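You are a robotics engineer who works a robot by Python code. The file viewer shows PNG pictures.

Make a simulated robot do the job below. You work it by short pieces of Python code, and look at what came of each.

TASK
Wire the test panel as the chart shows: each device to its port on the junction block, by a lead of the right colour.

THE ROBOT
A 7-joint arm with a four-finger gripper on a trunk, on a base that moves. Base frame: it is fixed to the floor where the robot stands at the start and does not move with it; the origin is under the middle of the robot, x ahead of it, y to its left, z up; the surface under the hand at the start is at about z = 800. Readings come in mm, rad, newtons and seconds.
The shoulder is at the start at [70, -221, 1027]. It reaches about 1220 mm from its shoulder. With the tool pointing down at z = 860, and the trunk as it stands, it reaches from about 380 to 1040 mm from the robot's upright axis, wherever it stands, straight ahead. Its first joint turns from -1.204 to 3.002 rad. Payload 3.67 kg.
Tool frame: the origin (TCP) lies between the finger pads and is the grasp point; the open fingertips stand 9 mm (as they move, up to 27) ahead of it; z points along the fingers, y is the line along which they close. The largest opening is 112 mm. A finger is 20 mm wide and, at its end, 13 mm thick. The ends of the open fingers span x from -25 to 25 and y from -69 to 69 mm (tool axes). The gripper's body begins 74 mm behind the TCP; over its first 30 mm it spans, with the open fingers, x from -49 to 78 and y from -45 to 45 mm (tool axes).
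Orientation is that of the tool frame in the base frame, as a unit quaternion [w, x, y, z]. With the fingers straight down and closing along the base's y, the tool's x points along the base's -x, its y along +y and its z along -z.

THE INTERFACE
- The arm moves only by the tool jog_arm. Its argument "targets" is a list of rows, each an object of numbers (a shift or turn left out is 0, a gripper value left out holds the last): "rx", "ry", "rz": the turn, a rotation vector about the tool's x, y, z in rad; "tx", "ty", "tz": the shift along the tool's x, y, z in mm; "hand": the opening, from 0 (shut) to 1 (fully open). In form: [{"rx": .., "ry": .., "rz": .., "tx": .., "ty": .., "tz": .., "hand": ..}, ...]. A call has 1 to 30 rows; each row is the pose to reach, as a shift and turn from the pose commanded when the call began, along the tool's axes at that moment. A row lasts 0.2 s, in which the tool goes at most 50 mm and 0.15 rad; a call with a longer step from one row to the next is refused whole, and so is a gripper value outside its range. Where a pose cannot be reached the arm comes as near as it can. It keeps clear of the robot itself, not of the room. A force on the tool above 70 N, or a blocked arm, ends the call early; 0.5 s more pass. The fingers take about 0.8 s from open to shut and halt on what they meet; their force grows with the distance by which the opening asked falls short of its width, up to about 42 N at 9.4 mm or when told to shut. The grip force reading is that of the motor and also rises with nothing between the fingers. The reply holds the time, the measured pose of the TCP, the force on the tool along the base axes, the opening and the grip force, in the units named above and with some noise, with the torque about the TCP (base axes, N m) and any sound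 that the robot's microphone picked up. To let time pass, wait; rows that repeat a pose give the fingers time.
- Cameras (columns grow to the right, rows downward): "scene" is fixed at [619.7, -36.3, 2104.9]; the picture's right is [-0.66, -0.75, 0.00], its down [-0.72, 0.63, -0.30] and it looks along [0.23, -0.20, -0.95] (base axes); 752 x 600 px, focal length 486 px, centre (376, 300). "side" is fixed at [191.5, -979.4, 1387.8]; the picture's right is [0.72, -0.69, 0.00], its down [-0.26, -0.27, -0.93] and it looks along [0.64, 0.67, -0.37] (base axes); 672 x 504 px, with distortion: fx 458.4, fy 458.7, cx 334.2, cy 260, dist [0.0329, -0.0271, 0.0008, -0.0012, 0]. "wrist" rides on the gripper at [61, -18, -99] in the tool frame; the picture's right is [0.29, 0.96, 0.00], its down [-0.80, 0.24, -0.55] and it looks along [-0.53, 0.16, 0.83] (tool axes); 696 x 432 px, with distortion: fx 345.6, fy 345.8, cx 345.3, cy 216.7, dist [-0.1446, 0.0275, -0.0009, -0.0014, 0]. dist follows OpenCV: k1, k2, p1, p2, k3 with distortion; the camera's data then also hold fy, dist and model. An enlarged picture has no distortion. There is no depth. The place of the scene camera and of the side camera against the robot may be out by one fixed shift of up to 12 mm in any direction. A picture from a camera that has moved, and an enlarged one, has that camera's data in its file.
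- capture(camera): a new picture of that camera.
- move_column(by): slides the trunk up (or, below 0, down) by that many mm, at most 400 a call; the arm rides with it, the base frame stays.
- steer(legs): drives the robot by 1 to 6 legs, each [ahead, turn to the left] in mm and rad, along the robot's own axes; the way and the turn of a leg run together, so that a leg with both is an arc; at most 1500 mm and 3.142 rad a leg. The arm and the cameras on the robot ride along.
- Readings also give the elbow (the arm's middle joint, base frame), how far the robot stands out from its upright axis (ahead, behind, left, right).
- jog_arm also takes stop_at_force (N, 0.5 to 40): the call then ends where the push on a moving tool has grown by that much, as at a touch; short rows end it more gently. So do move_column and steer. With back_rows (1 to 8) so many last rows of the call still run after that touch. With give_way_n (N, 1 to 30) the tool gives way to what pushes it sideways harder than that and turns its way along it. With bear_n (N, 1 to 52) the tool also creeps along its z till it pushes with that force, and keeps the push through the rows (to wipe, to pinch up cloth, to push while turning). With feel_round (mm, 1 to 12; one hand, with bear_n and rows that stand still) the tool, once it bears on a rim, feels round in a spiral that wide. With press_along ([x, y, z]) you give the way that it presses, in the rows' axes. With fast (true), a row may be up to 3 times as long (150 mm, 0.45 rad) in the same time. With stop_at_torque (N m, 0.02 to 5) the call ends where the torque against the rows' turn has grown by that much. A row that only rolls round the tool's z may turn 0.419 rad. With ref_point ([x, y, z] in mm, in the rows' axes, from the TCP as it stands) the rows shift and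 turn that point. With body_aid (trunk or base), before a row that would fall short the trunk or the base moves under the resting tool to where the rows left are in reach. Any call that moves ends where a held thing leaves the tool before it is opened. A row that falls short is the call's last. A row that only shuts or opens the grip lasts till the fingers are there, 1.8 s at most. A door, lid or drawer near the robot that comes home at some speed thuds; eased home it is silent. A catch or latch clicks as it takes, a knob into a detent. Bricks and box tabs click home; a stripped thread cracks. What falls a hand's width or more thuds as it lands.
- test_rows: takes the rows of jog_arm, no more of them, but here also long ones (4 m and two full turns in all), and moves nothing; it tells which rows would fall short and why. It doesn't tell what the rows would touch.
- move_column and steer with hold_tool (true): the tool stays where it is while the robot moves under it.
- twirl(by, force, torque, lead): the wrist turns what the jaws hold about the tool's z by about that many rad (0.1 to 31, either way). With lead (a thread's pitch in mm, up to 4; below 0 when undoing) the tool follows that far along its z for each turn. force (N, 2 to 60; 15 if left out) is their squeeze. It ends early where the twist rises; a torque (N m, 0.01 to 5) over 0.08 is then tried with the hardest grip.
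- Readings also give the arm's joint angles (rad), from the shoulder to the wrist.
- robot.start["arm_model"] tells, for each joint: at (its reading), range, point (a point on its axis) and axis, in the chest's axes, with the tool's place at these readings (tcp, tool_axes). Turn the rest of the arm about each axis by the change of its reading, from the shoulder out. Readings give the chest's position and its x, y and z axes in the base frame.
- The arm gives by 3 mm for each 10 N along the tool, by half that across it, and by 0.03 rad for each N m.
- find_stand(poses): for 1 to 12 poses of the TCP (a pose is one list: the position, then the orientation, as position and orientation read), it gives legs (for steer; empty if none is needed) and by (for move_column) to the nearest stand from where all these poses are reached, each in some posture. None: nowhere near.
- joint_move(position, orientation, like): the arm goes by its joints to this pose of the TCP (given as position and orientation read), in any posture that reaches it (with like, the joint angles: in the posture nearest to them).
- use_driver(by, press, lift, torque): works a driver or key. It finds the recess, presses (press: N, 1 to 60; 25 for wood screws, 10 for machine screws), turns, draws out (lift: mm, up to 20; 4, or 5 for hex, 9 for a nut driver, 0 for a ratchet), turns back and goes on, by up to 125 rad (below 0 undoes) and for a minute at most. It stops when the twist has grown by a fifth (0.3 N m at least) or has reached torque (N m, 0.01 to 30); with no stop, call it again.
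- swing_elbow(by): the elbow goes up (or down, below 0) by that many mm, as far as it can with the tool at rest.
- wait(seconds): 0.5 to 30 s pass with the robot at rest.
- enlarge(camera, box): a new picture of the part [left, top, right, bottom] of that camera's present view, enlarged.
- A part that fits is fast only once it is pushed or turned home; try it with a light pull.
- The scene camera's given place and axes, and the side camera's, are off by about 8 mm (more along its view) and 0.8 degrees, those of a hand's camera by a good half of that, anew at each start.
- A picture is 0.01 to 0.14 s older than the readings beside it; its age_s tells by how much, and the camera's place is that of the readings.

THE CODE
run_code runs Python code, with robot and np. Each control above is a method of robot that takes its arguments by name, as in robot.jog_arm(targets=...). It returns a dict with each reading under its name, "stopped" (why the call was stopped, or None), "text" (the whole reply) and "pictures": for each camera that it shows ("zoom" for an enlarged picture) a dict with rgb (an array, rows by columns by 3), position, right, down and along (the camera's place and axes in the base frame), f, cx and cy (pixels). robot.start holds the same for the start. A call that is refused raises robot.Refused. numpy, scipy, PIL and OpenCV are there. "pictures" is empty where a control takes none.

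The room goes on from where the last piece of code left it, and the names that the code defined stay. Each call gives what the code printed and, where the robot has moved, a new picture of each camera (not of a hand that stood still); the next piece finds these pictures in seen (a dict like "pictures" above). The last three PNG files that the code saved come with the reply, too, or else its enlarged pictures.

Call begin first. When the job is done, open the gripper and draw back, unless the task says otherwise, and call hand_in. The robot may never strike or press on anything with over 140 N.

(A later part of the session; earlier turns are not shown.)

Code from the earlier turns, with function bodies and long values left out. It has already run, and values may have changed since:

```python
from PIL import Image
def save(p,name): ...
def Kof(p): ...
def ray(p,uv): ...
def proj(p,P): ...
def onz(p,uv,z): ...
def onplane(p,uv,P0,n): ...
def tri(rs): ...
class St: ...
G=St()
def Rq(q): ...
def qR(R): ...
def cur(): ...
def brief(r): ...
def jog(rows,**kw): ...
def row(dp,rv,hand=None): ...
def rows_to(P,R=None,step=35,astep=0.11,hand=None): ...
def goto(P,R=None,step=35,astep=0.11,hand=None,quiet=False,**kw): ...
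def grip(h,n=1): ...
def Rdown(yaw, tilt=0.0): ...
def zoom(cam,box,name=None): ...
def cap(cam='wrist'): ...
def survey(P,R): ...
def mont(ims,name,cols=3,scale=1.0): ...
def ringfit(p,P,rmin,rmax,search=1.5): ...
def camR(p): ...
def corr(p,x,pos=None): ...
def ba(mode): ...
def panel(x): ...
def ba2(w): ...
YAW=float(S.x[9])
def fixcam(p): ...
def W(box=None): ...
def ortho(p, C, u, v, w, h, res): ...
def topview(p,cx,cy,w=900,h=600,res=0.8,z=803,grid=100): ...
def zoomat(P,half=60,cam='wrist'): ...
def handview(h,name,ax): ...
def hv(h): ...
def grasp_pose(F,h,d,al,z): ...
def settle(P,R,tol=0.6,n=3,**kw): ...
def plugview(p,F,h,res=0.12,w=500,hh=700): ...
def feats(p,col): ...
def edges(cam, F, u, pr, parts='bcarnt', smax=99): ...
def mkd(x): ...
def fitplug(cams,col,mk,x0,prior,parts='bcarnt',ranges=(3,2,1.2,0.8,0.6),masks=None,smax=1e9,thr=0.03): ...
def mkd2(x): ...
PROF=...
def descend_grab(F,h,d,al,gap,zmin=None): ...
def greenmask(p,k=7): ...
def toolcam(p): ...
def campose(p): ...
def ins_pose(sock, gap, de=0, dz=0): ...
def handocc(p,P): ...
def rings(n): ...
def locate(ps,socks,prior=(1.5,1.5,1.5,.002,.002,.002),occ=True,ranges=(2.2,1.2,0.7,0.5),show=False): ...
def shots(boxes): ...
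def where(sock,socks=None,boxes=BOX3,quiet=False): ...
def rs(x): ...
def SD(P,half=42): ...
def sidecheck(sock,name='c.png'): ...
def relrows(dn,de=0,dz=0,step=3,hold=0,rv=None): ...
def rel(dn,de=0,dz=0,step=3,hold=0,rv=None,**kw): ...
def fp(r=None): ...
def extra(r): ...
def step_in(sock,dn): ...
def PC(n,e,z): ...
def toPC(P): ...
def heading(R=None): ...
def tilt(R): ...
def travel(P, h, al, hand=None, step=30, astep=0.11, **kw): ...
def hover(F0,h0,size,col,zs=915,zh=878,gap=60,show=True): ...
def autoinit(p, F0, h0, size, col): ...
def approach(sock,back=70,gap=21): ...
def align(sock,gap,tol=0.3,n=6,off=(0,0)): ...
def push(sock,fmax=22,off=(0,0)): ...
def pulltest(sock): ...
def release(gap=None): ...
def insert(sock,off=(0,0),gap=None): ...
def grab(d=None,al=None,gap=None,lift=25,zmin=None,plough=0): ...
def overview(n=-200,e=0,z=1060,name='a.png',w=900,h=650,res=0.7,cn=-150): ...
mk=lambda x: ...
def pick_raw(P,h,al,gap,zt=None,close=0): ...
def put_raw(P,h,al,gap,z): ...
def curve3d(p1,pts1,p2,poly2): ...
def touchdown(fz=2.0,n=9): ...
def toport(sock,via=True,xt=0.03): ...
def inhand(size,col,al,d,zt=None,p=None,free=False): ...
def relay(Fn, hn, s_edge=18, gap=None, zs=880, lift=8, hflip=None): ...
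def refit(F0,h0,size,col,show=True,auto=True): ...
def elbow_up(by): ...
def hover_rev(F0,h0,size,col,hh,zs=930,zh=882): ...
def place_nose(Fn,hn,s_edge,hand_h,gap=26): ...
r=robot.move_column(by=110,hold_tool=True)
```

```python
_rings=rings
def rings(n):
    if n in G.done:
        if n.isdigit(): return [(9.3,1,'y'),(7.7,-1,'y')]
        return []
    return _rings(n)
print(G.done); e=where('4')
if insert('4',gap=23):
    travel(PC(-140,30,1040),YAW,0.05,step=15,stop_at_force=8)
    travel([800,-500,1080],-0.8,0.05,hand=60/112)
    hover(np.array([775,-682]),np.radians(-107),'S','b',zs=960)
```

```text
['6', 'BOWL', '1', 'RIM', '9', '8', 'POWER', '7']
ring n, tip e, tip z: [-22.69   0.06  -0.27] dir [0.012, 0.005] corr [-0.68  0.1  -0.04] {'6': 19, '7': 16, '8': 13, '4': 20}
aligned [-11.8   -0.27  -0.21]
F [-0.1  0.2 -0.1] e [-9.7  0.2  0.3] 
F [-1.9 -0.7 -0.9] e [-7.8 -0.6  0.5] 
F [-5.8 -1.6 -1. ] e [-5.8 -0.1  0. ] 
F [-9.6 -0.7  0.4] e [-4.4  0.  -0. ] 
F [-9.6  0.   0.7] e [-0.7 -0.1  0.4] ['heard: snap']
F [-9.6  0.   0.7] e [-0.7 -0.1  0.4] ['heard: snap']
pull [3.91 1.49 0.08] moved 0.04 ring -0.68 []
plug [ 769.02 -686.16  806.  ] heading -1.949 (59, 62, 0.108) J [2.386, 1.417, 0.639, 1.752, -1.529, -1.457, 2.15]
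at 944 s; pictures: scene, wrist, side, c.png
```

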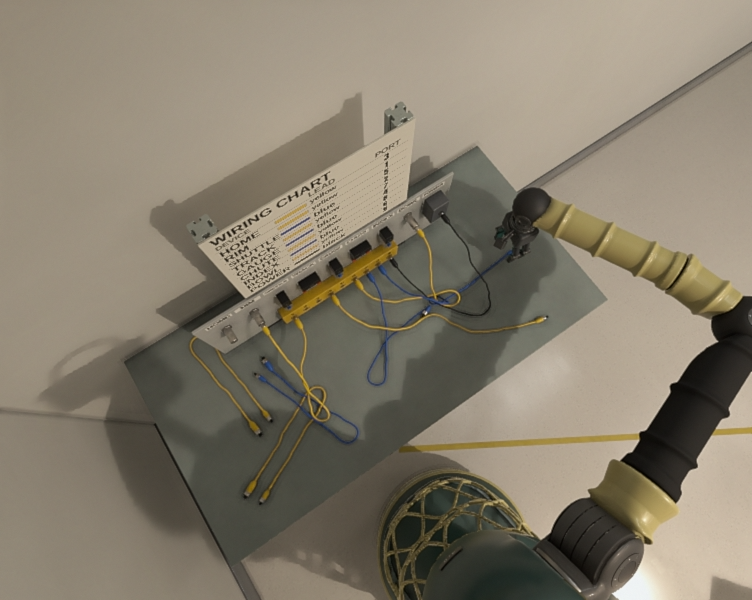

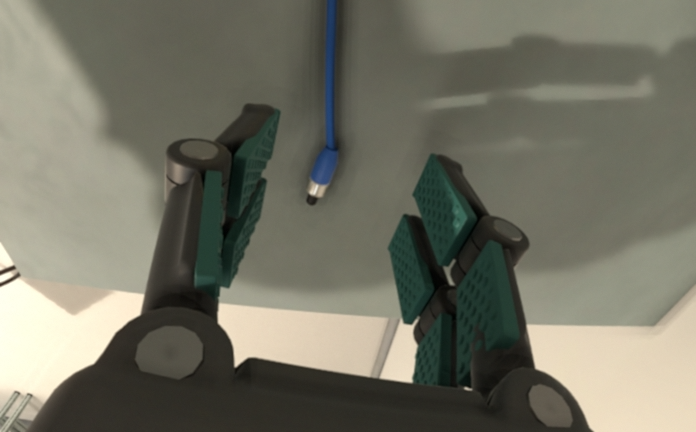

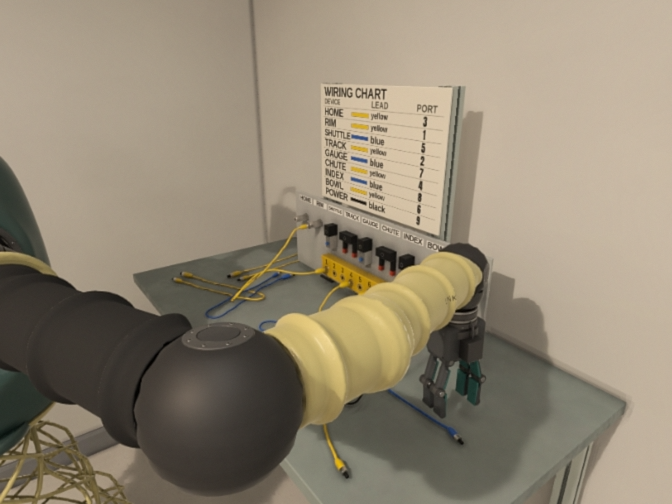

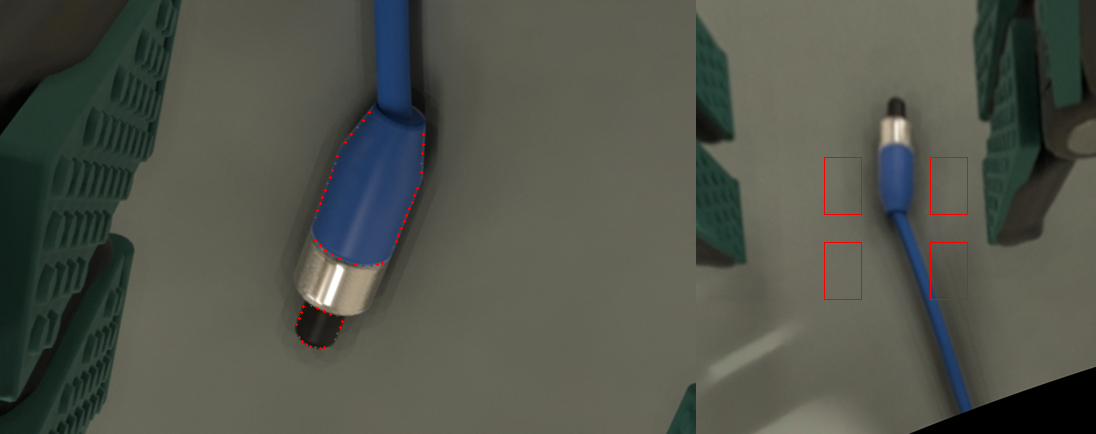

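```python
if grab(gap=36):
    travel([770,-610,930],-1.4,G.al,step=15,stop_at_force=5)
    travel([770,-510,1040],-0.6,G.al,step=15,stop_at_force=5); print(fp())
    travel([810,-400,1050],YAW,G.al,step=15,stop_at_force=5); print(fp())
    e=approach('INDEX'); print(fp()); Image.fromarray(sidecheck('INDEX',None)).save('b.png'); save(SD(np.array([850,-430,900.]),60),'c.png')
```

```text
touch [ 0.88 -0.21  0.08] [-0.24 -2.42  4.37]
gap 11.7 41.4 []
inhand d 11.4 y 0.11 (15, 62, 0.099) F [-36.43   0.11  23.82]
[0.69 0.09 0.2 ]
[-0.09  0.69 -0.6 ]
ring n, tip e, tip z: [-20.73   0.7    0.56] dir [0.002, 0.001] corr [-0.31  0.05 -0.12] {'1': 6, 'SHUTTLE': 28, 'TRACK': 46, 'GAUGE': 56}
[ 0.94  0.52 -0.6 ]
at 977 s; pictures: scene, wrist, side, a.png, b.png, c.png
```

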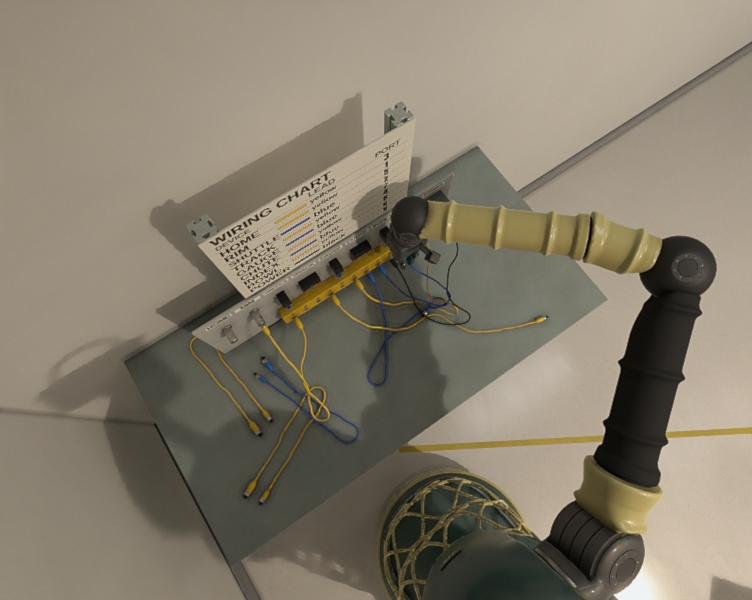

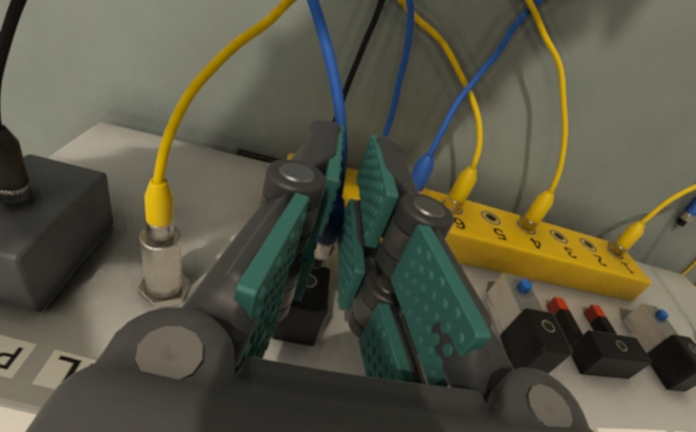

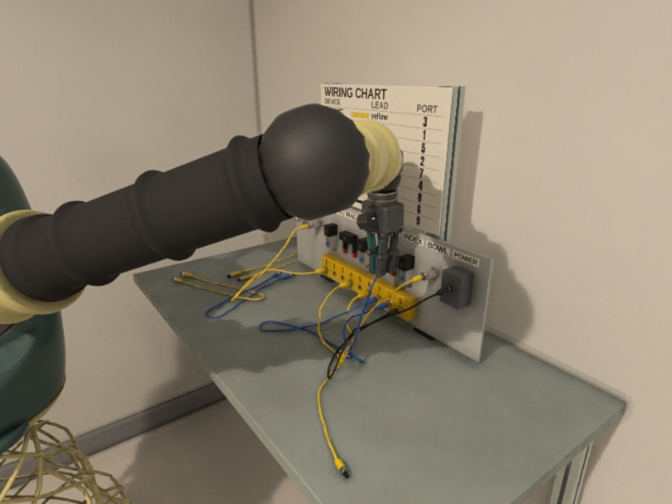

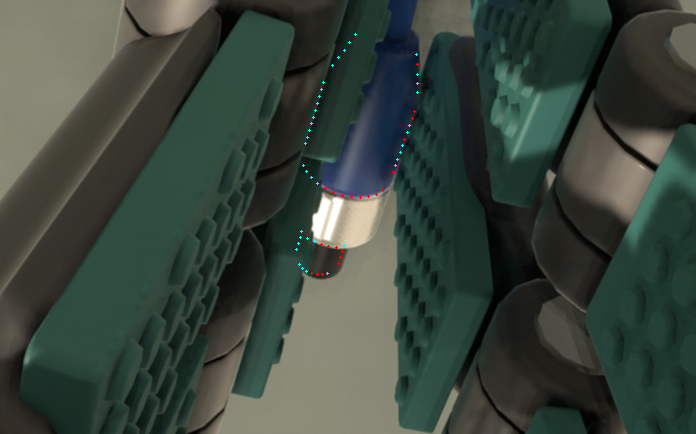

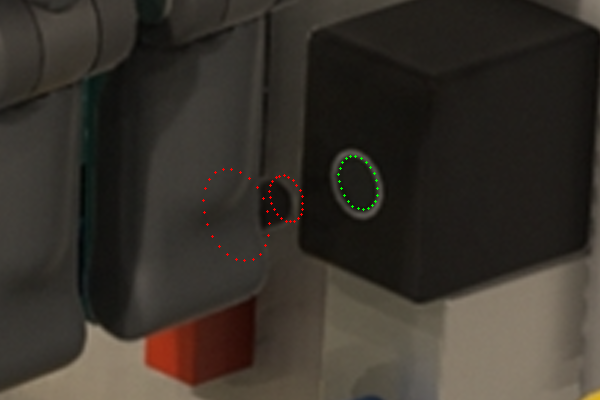

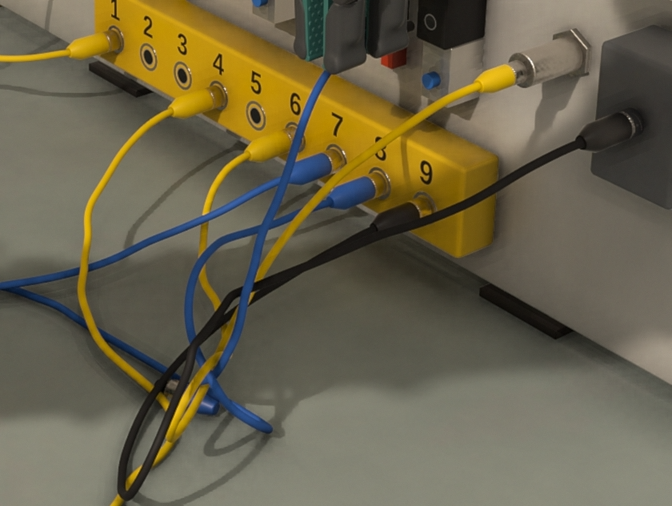

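```python
if insert('INDEX',off=(0.1,-0.2)):
    travel(PC(-170,-130,1070),YAW,0.05,step=15,stop_at_force=8)
    p=overview(-290,-90,1040,res=0.5,cn=-220)
    pz=zoomat([790,-350,815],70); save(pz,'b.png')
```

```text
aligned [-11.92  -0.24   0.25]
F [ 0.1 -0.1 -0.2] e [-8.7  0.6  0.1] 
F [-2.1 -0.4 -1.5] e [-7.7 -0.5 -0.1] 
F [-5.6 -0.4  0.2] e [-5.7  0.  -0.9] 
F [-8.3 -0.8  0.1] e [-4.2  0.2 -1.1] 
F [-9.1 -0.8 -1.6] e [-1.7 -0.3 -0.7] 
F [-8.8 -1.7  0.9] e [ 0.7 -0.1 -0.6] ['heard: snap']
pull [ 6.51  0.35 -0.5 ] moved -0.41 ring 0.28 []
at 1006 s; pictures: scene, wrist, side, c.png, a.png, b.png
```

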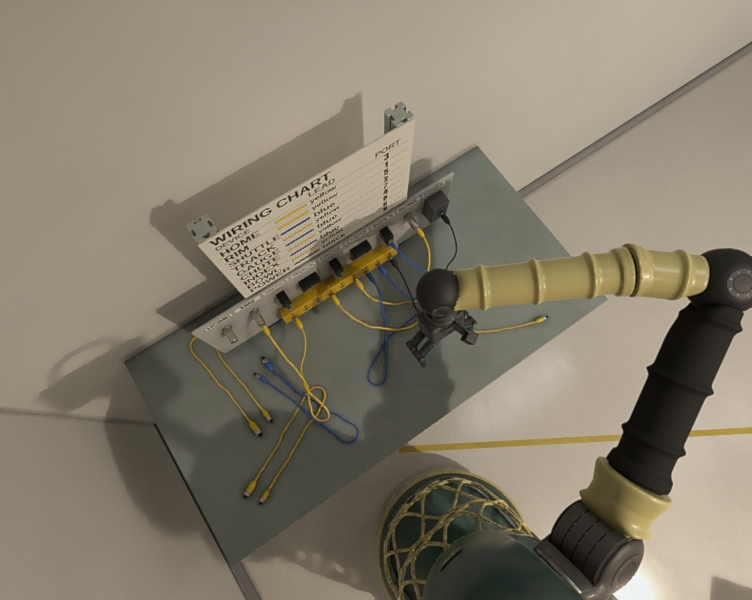

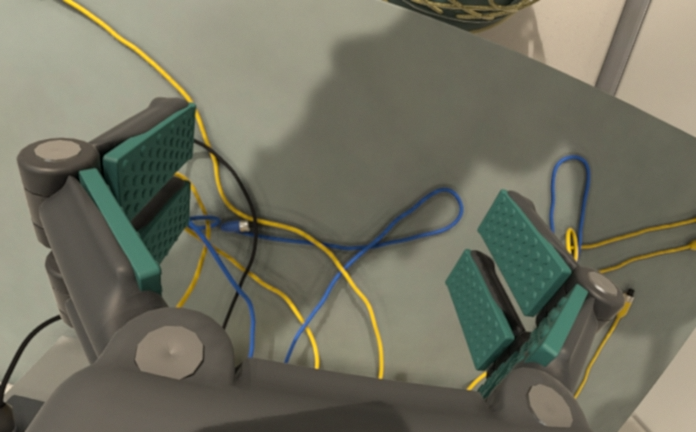

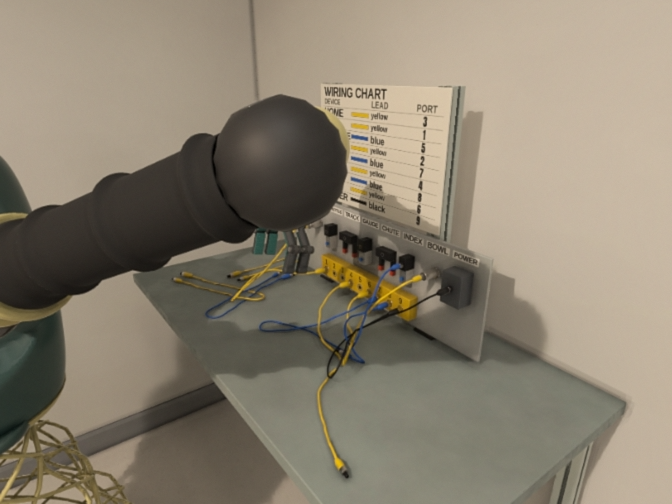

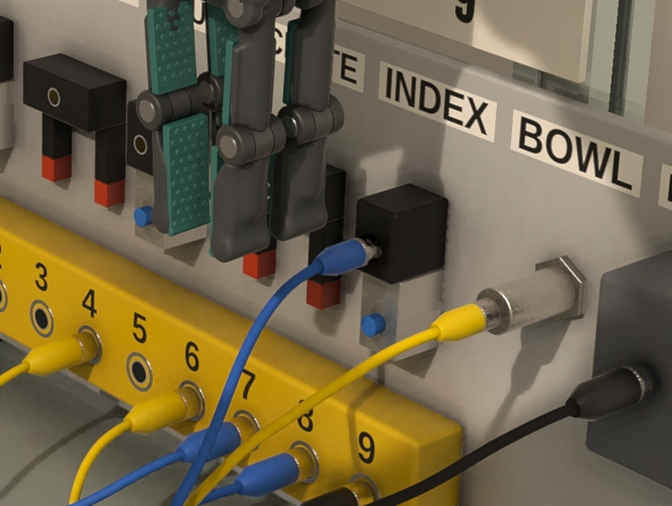

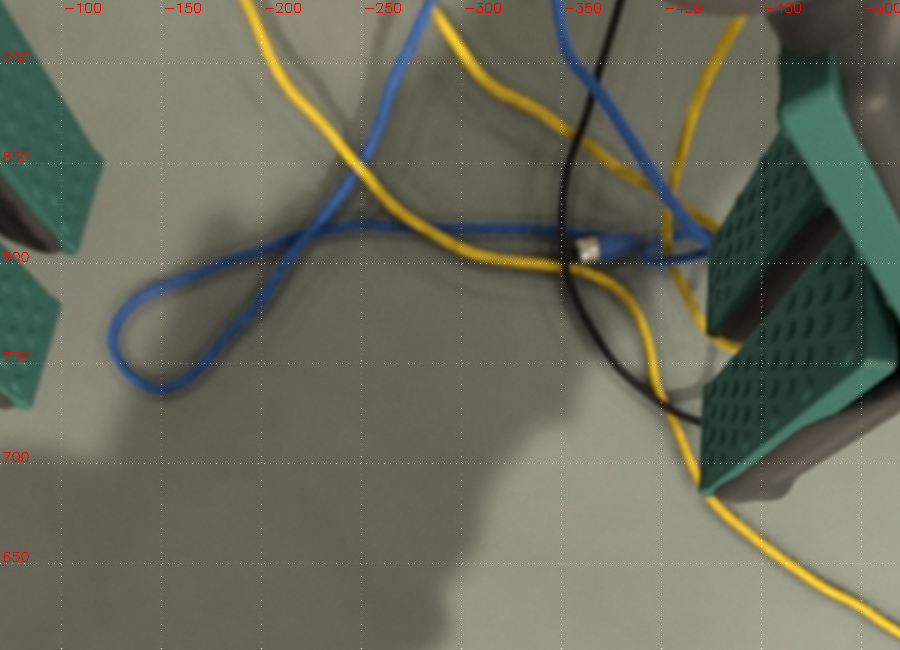

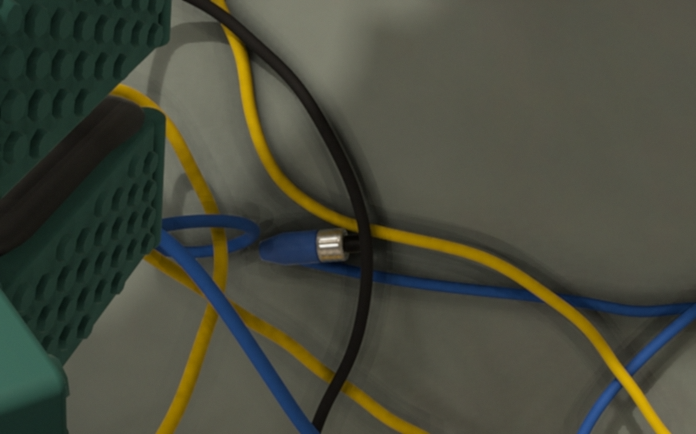

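```python
def pinch(C,h,gap=14):
    travel(np.r_[C[:2],cur()[0][2]],h,0,hand=gap/112); grip(gap/112)
    Q=np.r_[C[:2],842]; travel(Q,h,0,step=10,stop_at_force=7); settle(Q,Rdown(h,0),n=2)
    Q[2]=830; travel(Q,h,0,step=4,stop_at_force=7); touchdown(3.5)
    r=grip(0,2); print('pinch gap',r['finger_gap'])
    ok=2<r['finger_gap']<6.5
    if ok: rel(0,0,7,step=3,hold=1)
    return ok
hh=np.radians(-75)
travel([785,-160,960],hh,0,hand=50/112); travel([785,-150,890],hh,0); G.last=robot.wait(seconds=0.7)
Image.fromarray(topview(W(),790,-180,600,500,0.3,z=802.5,grid=20)).save('a.png')
```

```text
at 1011 s; pictures: scene, wrist, side, a.png
```

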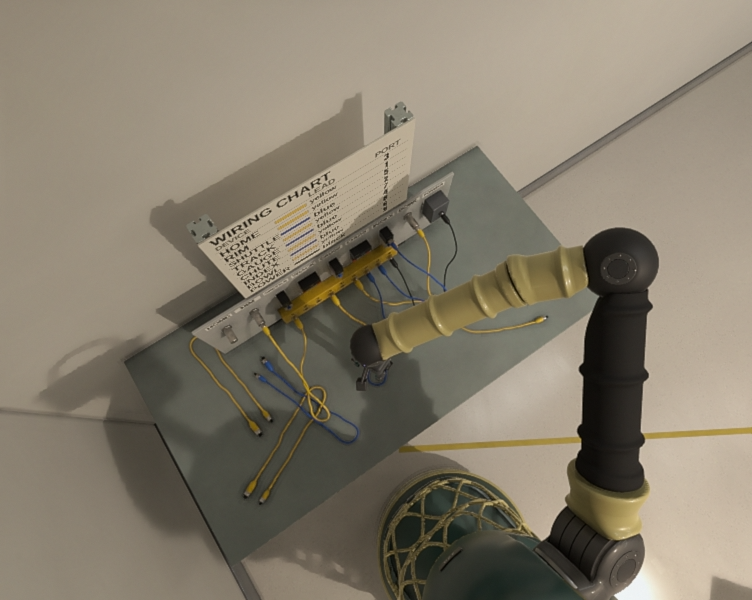

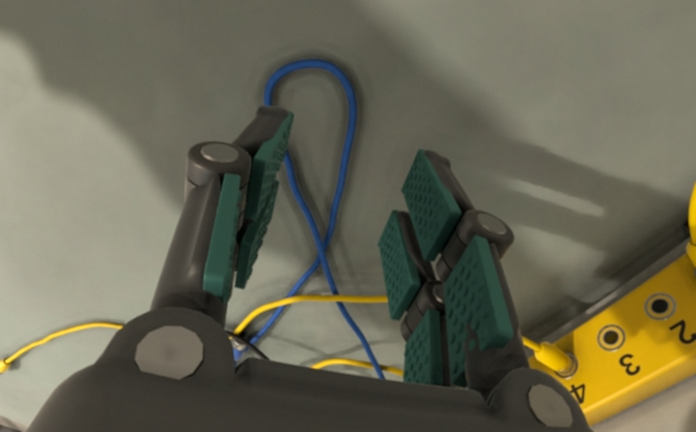

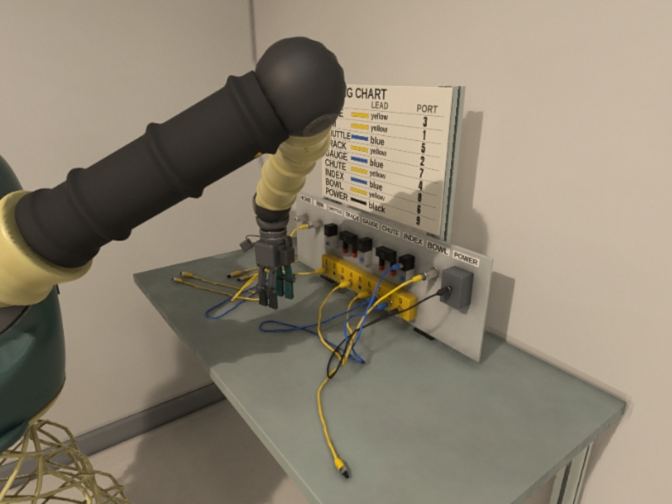

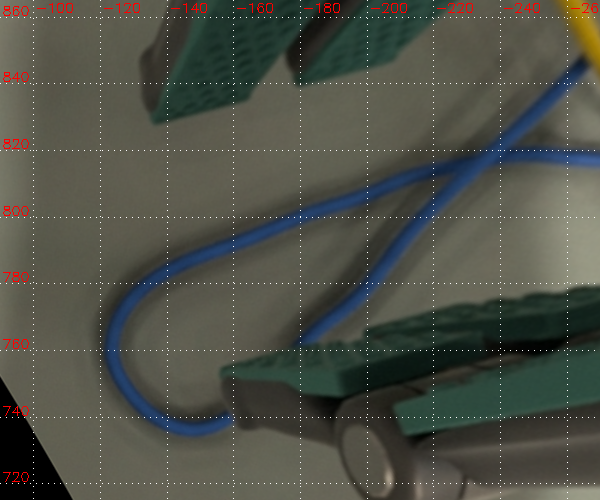

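```python
hh=np.radians(-70)
if pinch(np.array([792.5,-160]),hh,13):
    travel([770,-90,900],hh,0,step=12,stop_at_force=6)
    travel([770,-90,1010],hh,0,step=12,stop_at_force=6); print(fp())
    save(SD(np.array([800,-200,880.]),70),'b.png')
    travel([770,-130,1115],hh,0,step=12,stop_at_force=6); print(fp())
    save(SD(np.array([800,-200,920.]),80),'c.png')
```

```text
touch [792.9, -159.7, 825.9] [-0.51  0.72  3.65]
pinch gap 3.7
[ 0.59 -1.54 -0.6 ]
[ 0.9 -1.6 -1.9]
at 1035 s; pictures: scene, wrist, side, b.png, c.png
```

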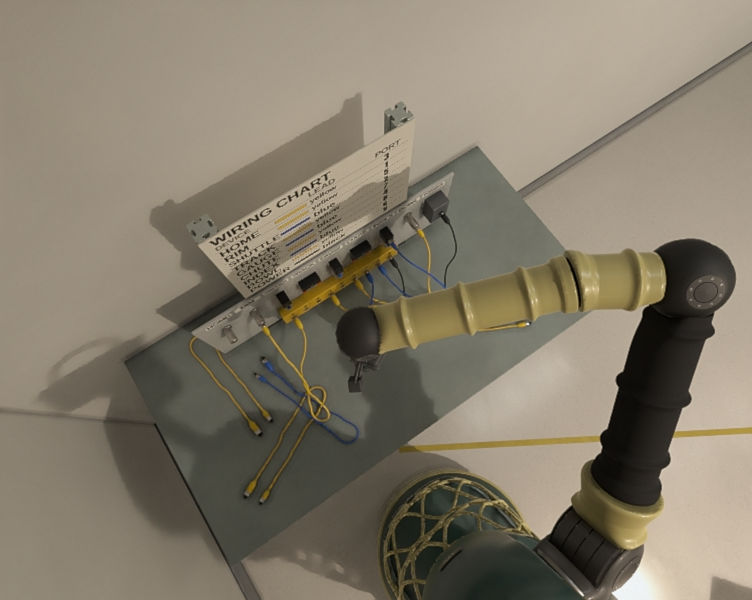

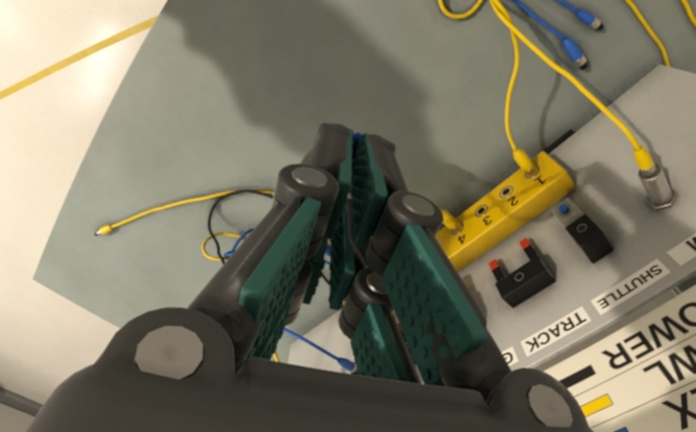

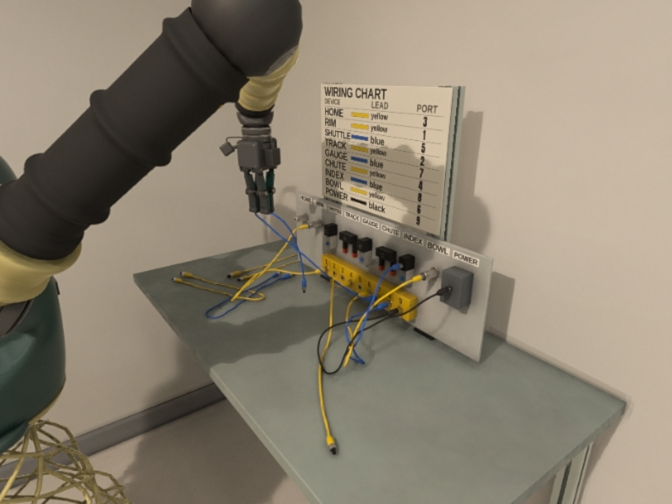

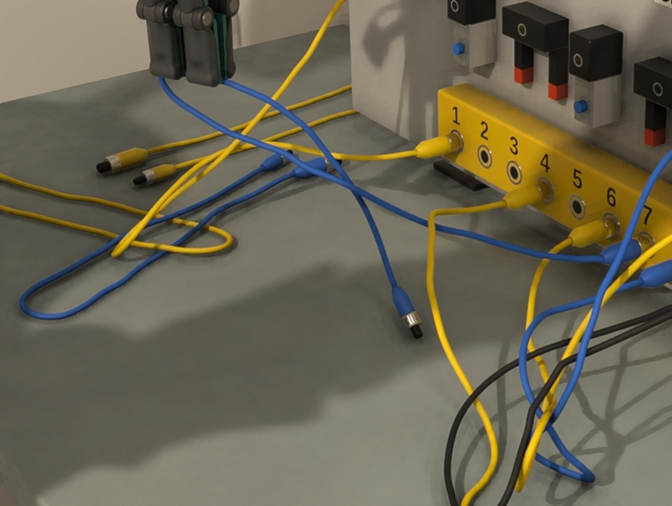

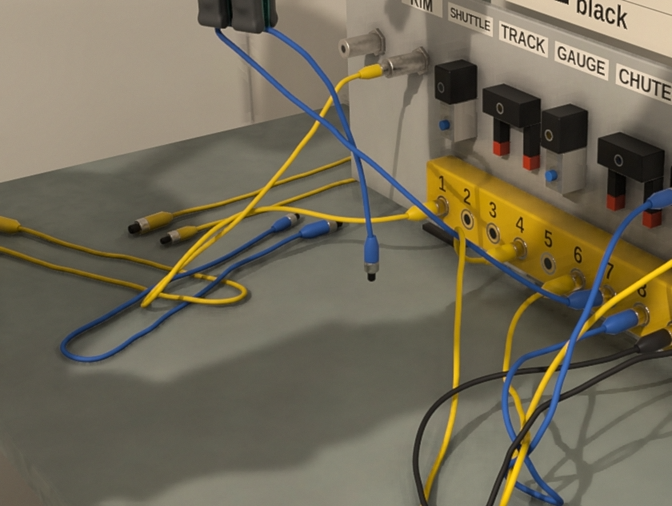

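```python
travel([740,-200,1085],hh-0.2,0,step=10,stop_at_force=6)
travel([685,-275,1075],hh-0.35,0,step=10,stop_at_force=6); print(fp()); G.last=robot.wait(seconds=2)
save(SD(np.array([740,-300,880.]),75),'b.png')
```

```text
[ 0.41 -0.86 -0.4 ]
at 1046 s; pictures: scene, wrist, side, b.png
```

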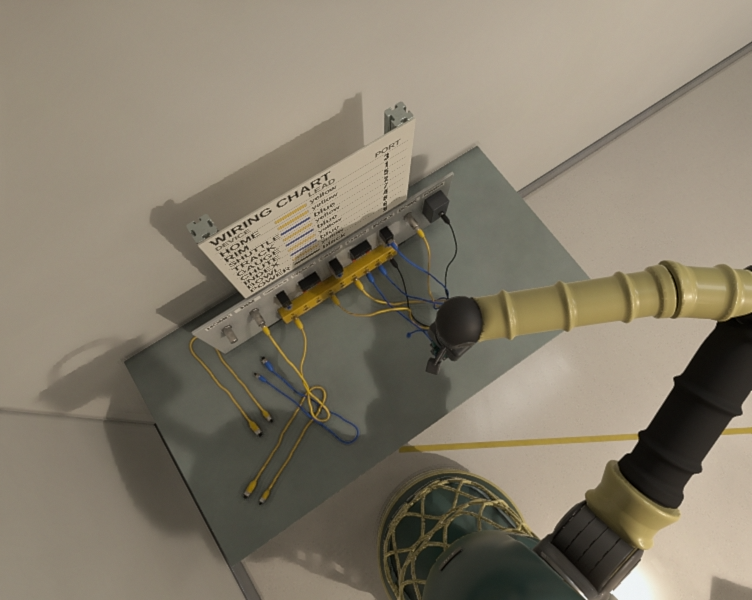

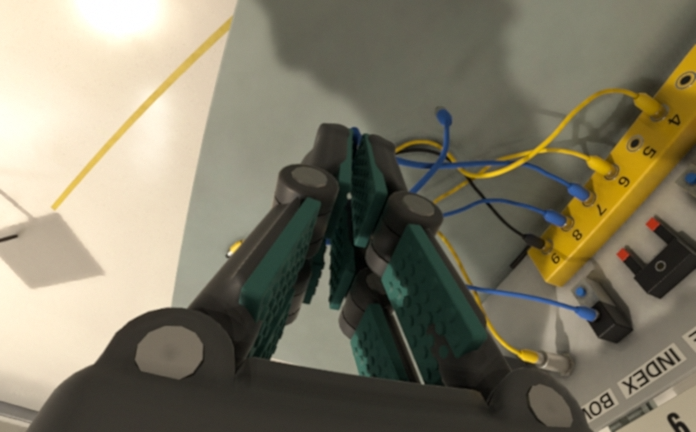

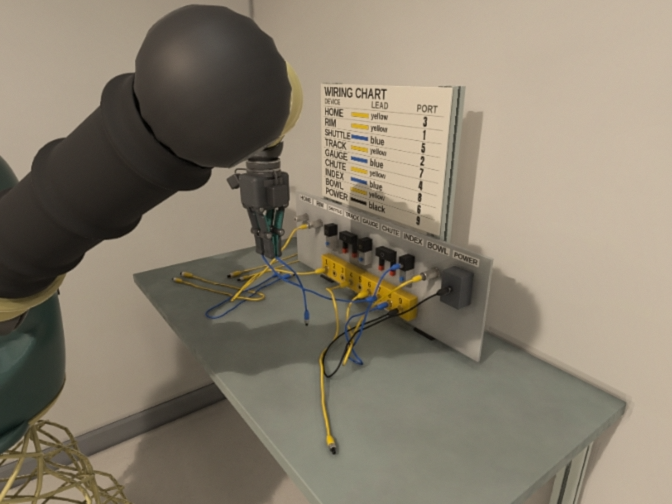

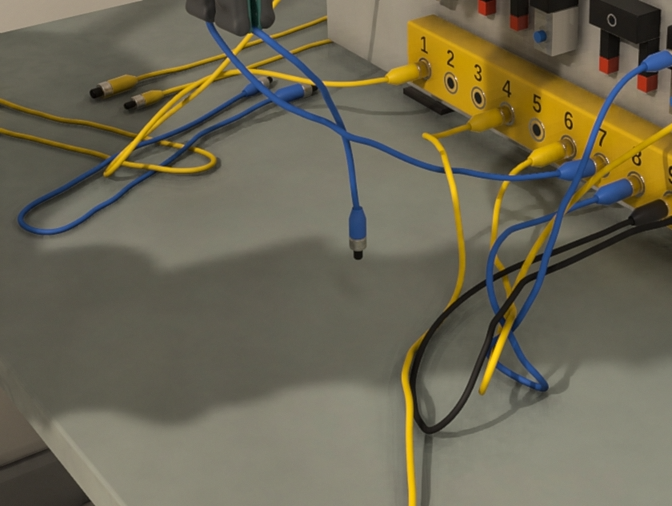

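```python
travel([730,-230,1080],0.0,0,step=10,astep=0.08,stop_at_force=6)
travel([740,-240,1080],1.6,0,step=10,astep=0.08,stop_at_force=6)
travel([720,-290,1075],3.3,0,step=10,astep=0.08,stop_at_force=6); print(fp(),G.last['joint angles']); G.last=robot.wait(seconds=2)
save(SD(np.array([720,-300,880.]),75),'b.png')
```

```text
[ 0.3  -0.77 -0.3 ] [2.189, 1.138, 1.274, 2.18, -1.211, -1.642, -2.276]
at 1063 s; pictures: scene, wrist, side, b.png
```

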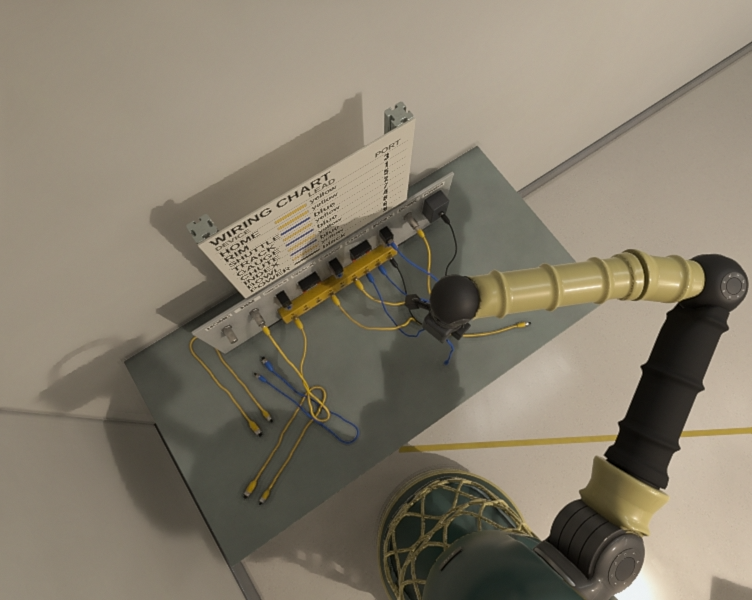

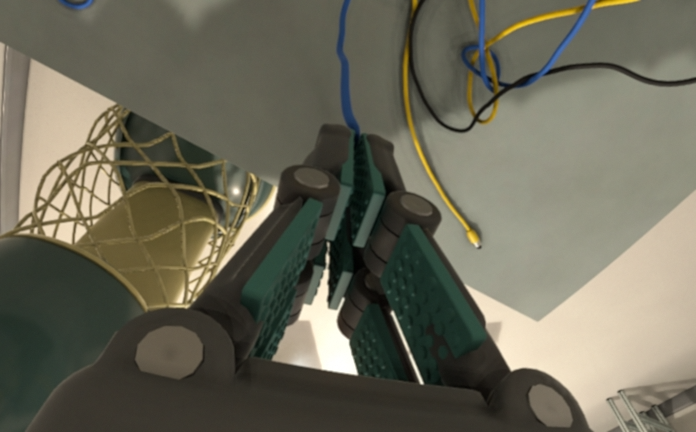

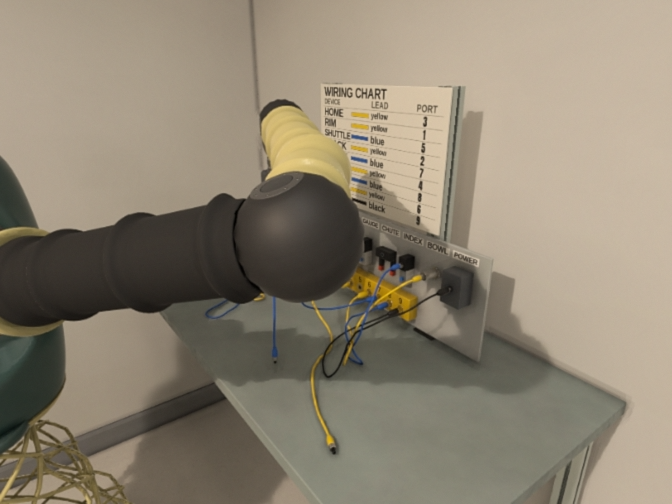

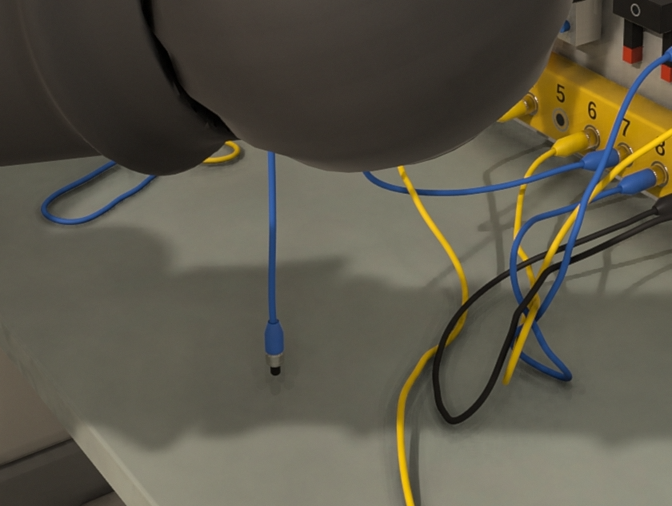

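```python
travel([715,-300,1058],3.5,0,step=8)
travel([725,-170,950],3.8,0,step=10,astep=0.05); 
travel([735,-55,838],3.9,0,step=10,astep=0.05); print(fp(),G.last['joint angles'])
grip(24/112); travel([735,-55,960],3.9,0); travel([720,-60,1040],1.5,0)
p=overview(-290,60,1050,res=0.6,cn=-220,name='b.png')
p=overview(-260,270,1070,res=0.55,cn=-170)
save(SD(np.array([880,60,850.]),45),'c.png')
```

```text
[ 0.92  0.72 -0.1 ] [1.815, 0.644, 1.18, 2.164, -1.541, -1.265, -2.424]
at 1086 s; pictures: scene, wrist, side, b.png, a.png, c.png
```

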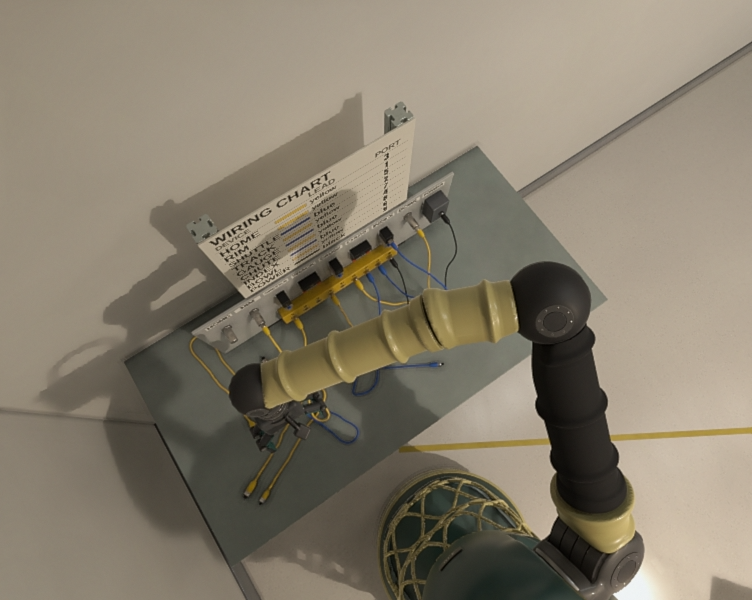

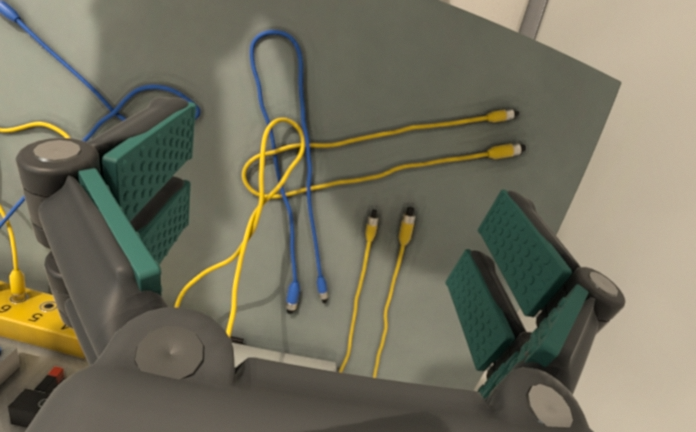

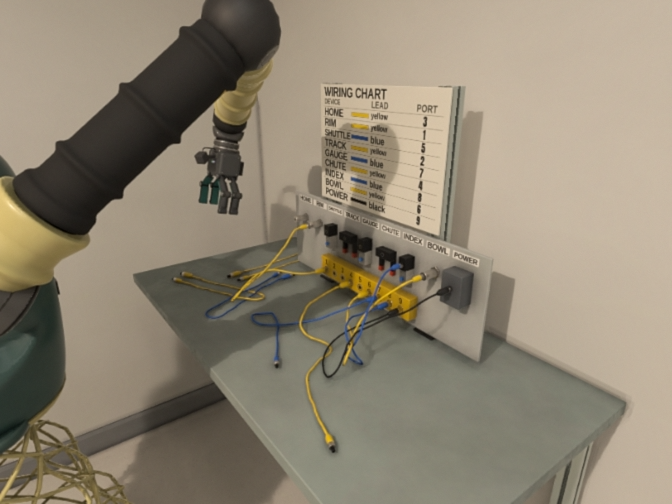

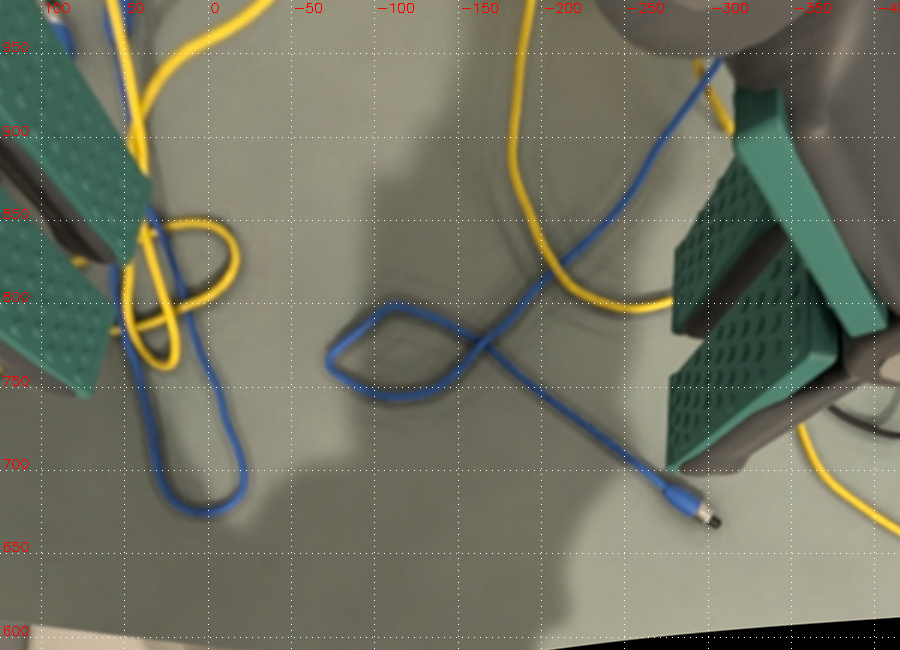

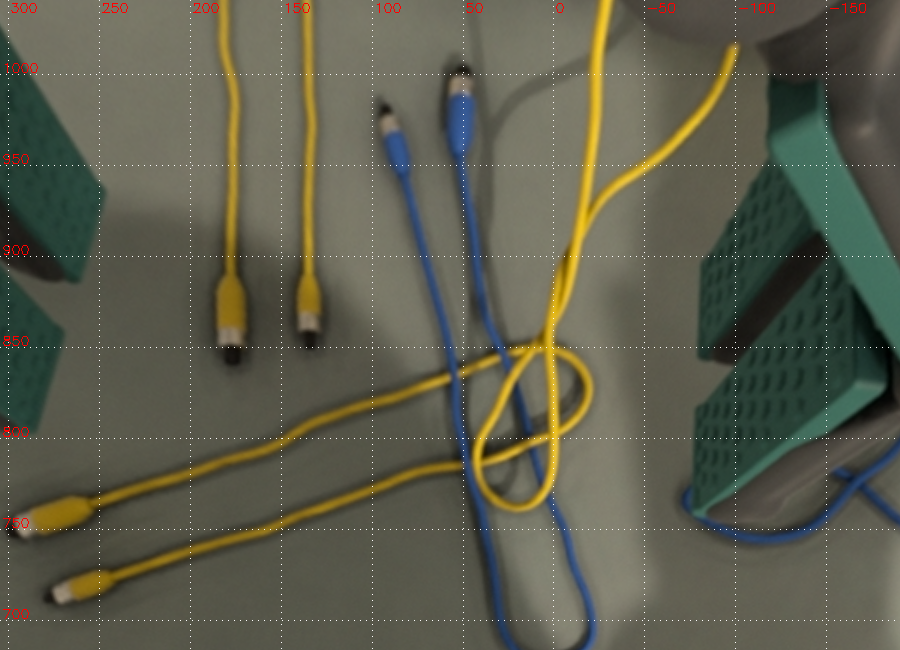

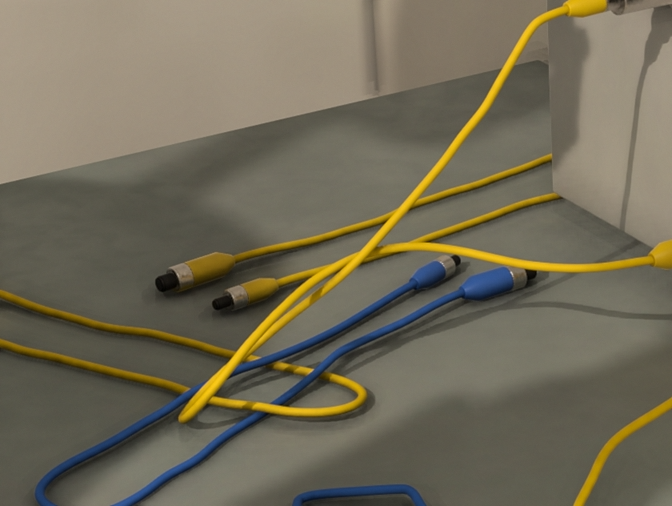

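```python
hh=np.radians(15)
travel([700,-15,980],hh,0,hand=50/112); travel([700,-18,890],hh,0); G.last=robot.wait(seconds=0.7)
Image.fromarray(topview(W(),735,0,600,600,0.3,z=802.5,grid=20)).save('a.png')
```

```text
at 1090 s; pictures: scene, wrist, side, a.png
```

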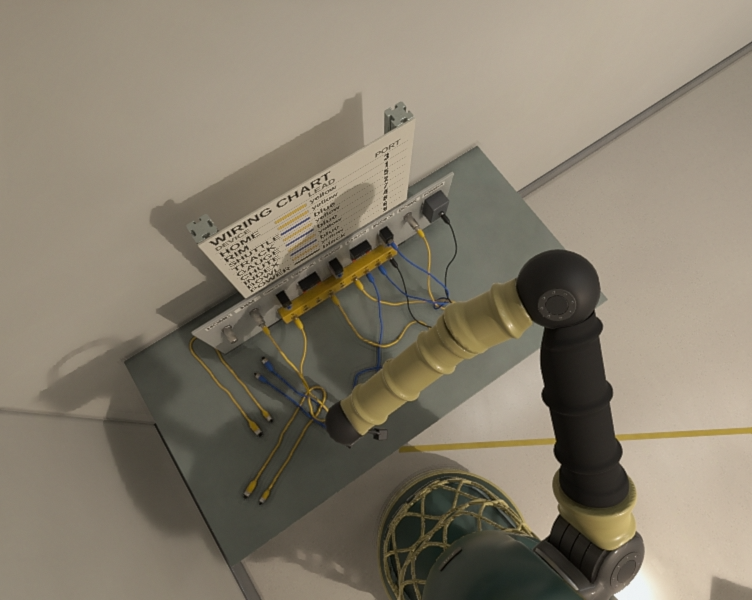

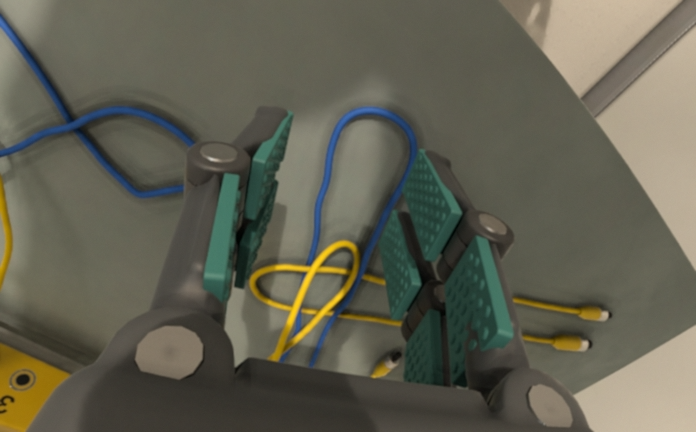

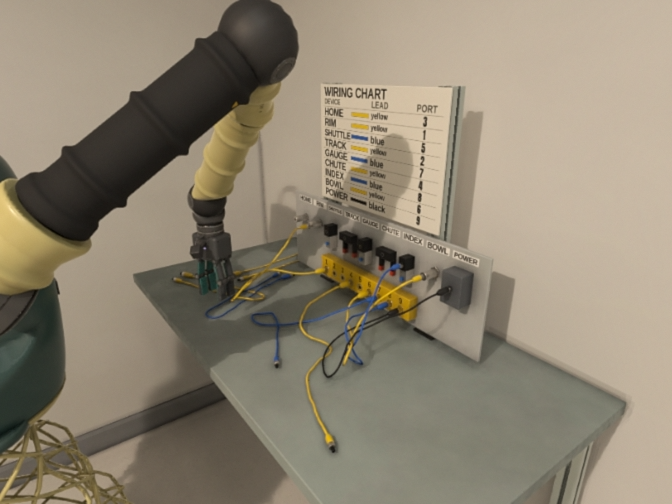

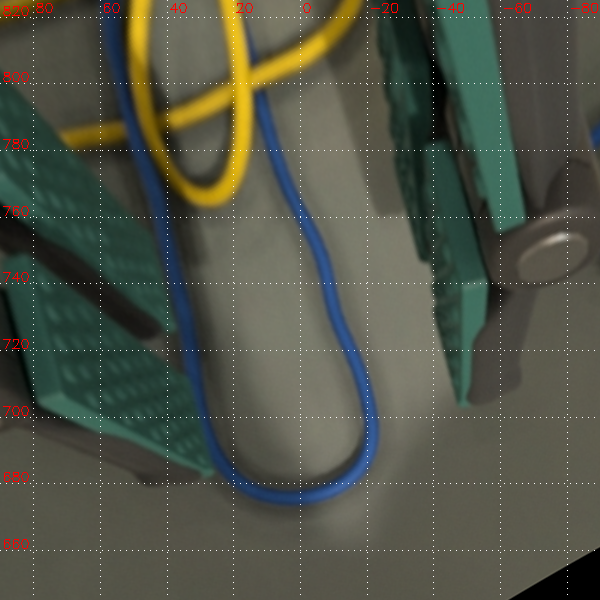

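```python
hh=np.radians(18)
if pinch(np.array([720,-13.5]),hh,14):
    travel([650,-30,930],hh,0,step=12,stop_at_force=6); print(G.last['joint angles'])
    travel([680,-10,1050],hh,0,step=12,stop_at_force=6); print(fp())
    save(SD(np.array([780,30,900.]),70),'b.png')
    travel([720,0,1170],hh,0,step=12,stop_at_force=6); print(fp(),G.last['joint angles'])
    save(SD(np.array([780,30,930.]),75),'c.png')
```

```text
touch [719.3, -11.6, 827.3] [-0.55 -1.08  3.74]
pinch gap 3.6
[2.384, 0.396, 0.824, 2.332, -1.164, -0.864, 1.176]
[ 0.43 -0.25 -0.3 ]
[ 0.25 -0.37 -0.1 ] [2.525, 0.457, 1.052, 1.984, -0.778, -1.304, 0.871]
at 1116 s; pictures: scene, wrist, side, b.png, c.png
```

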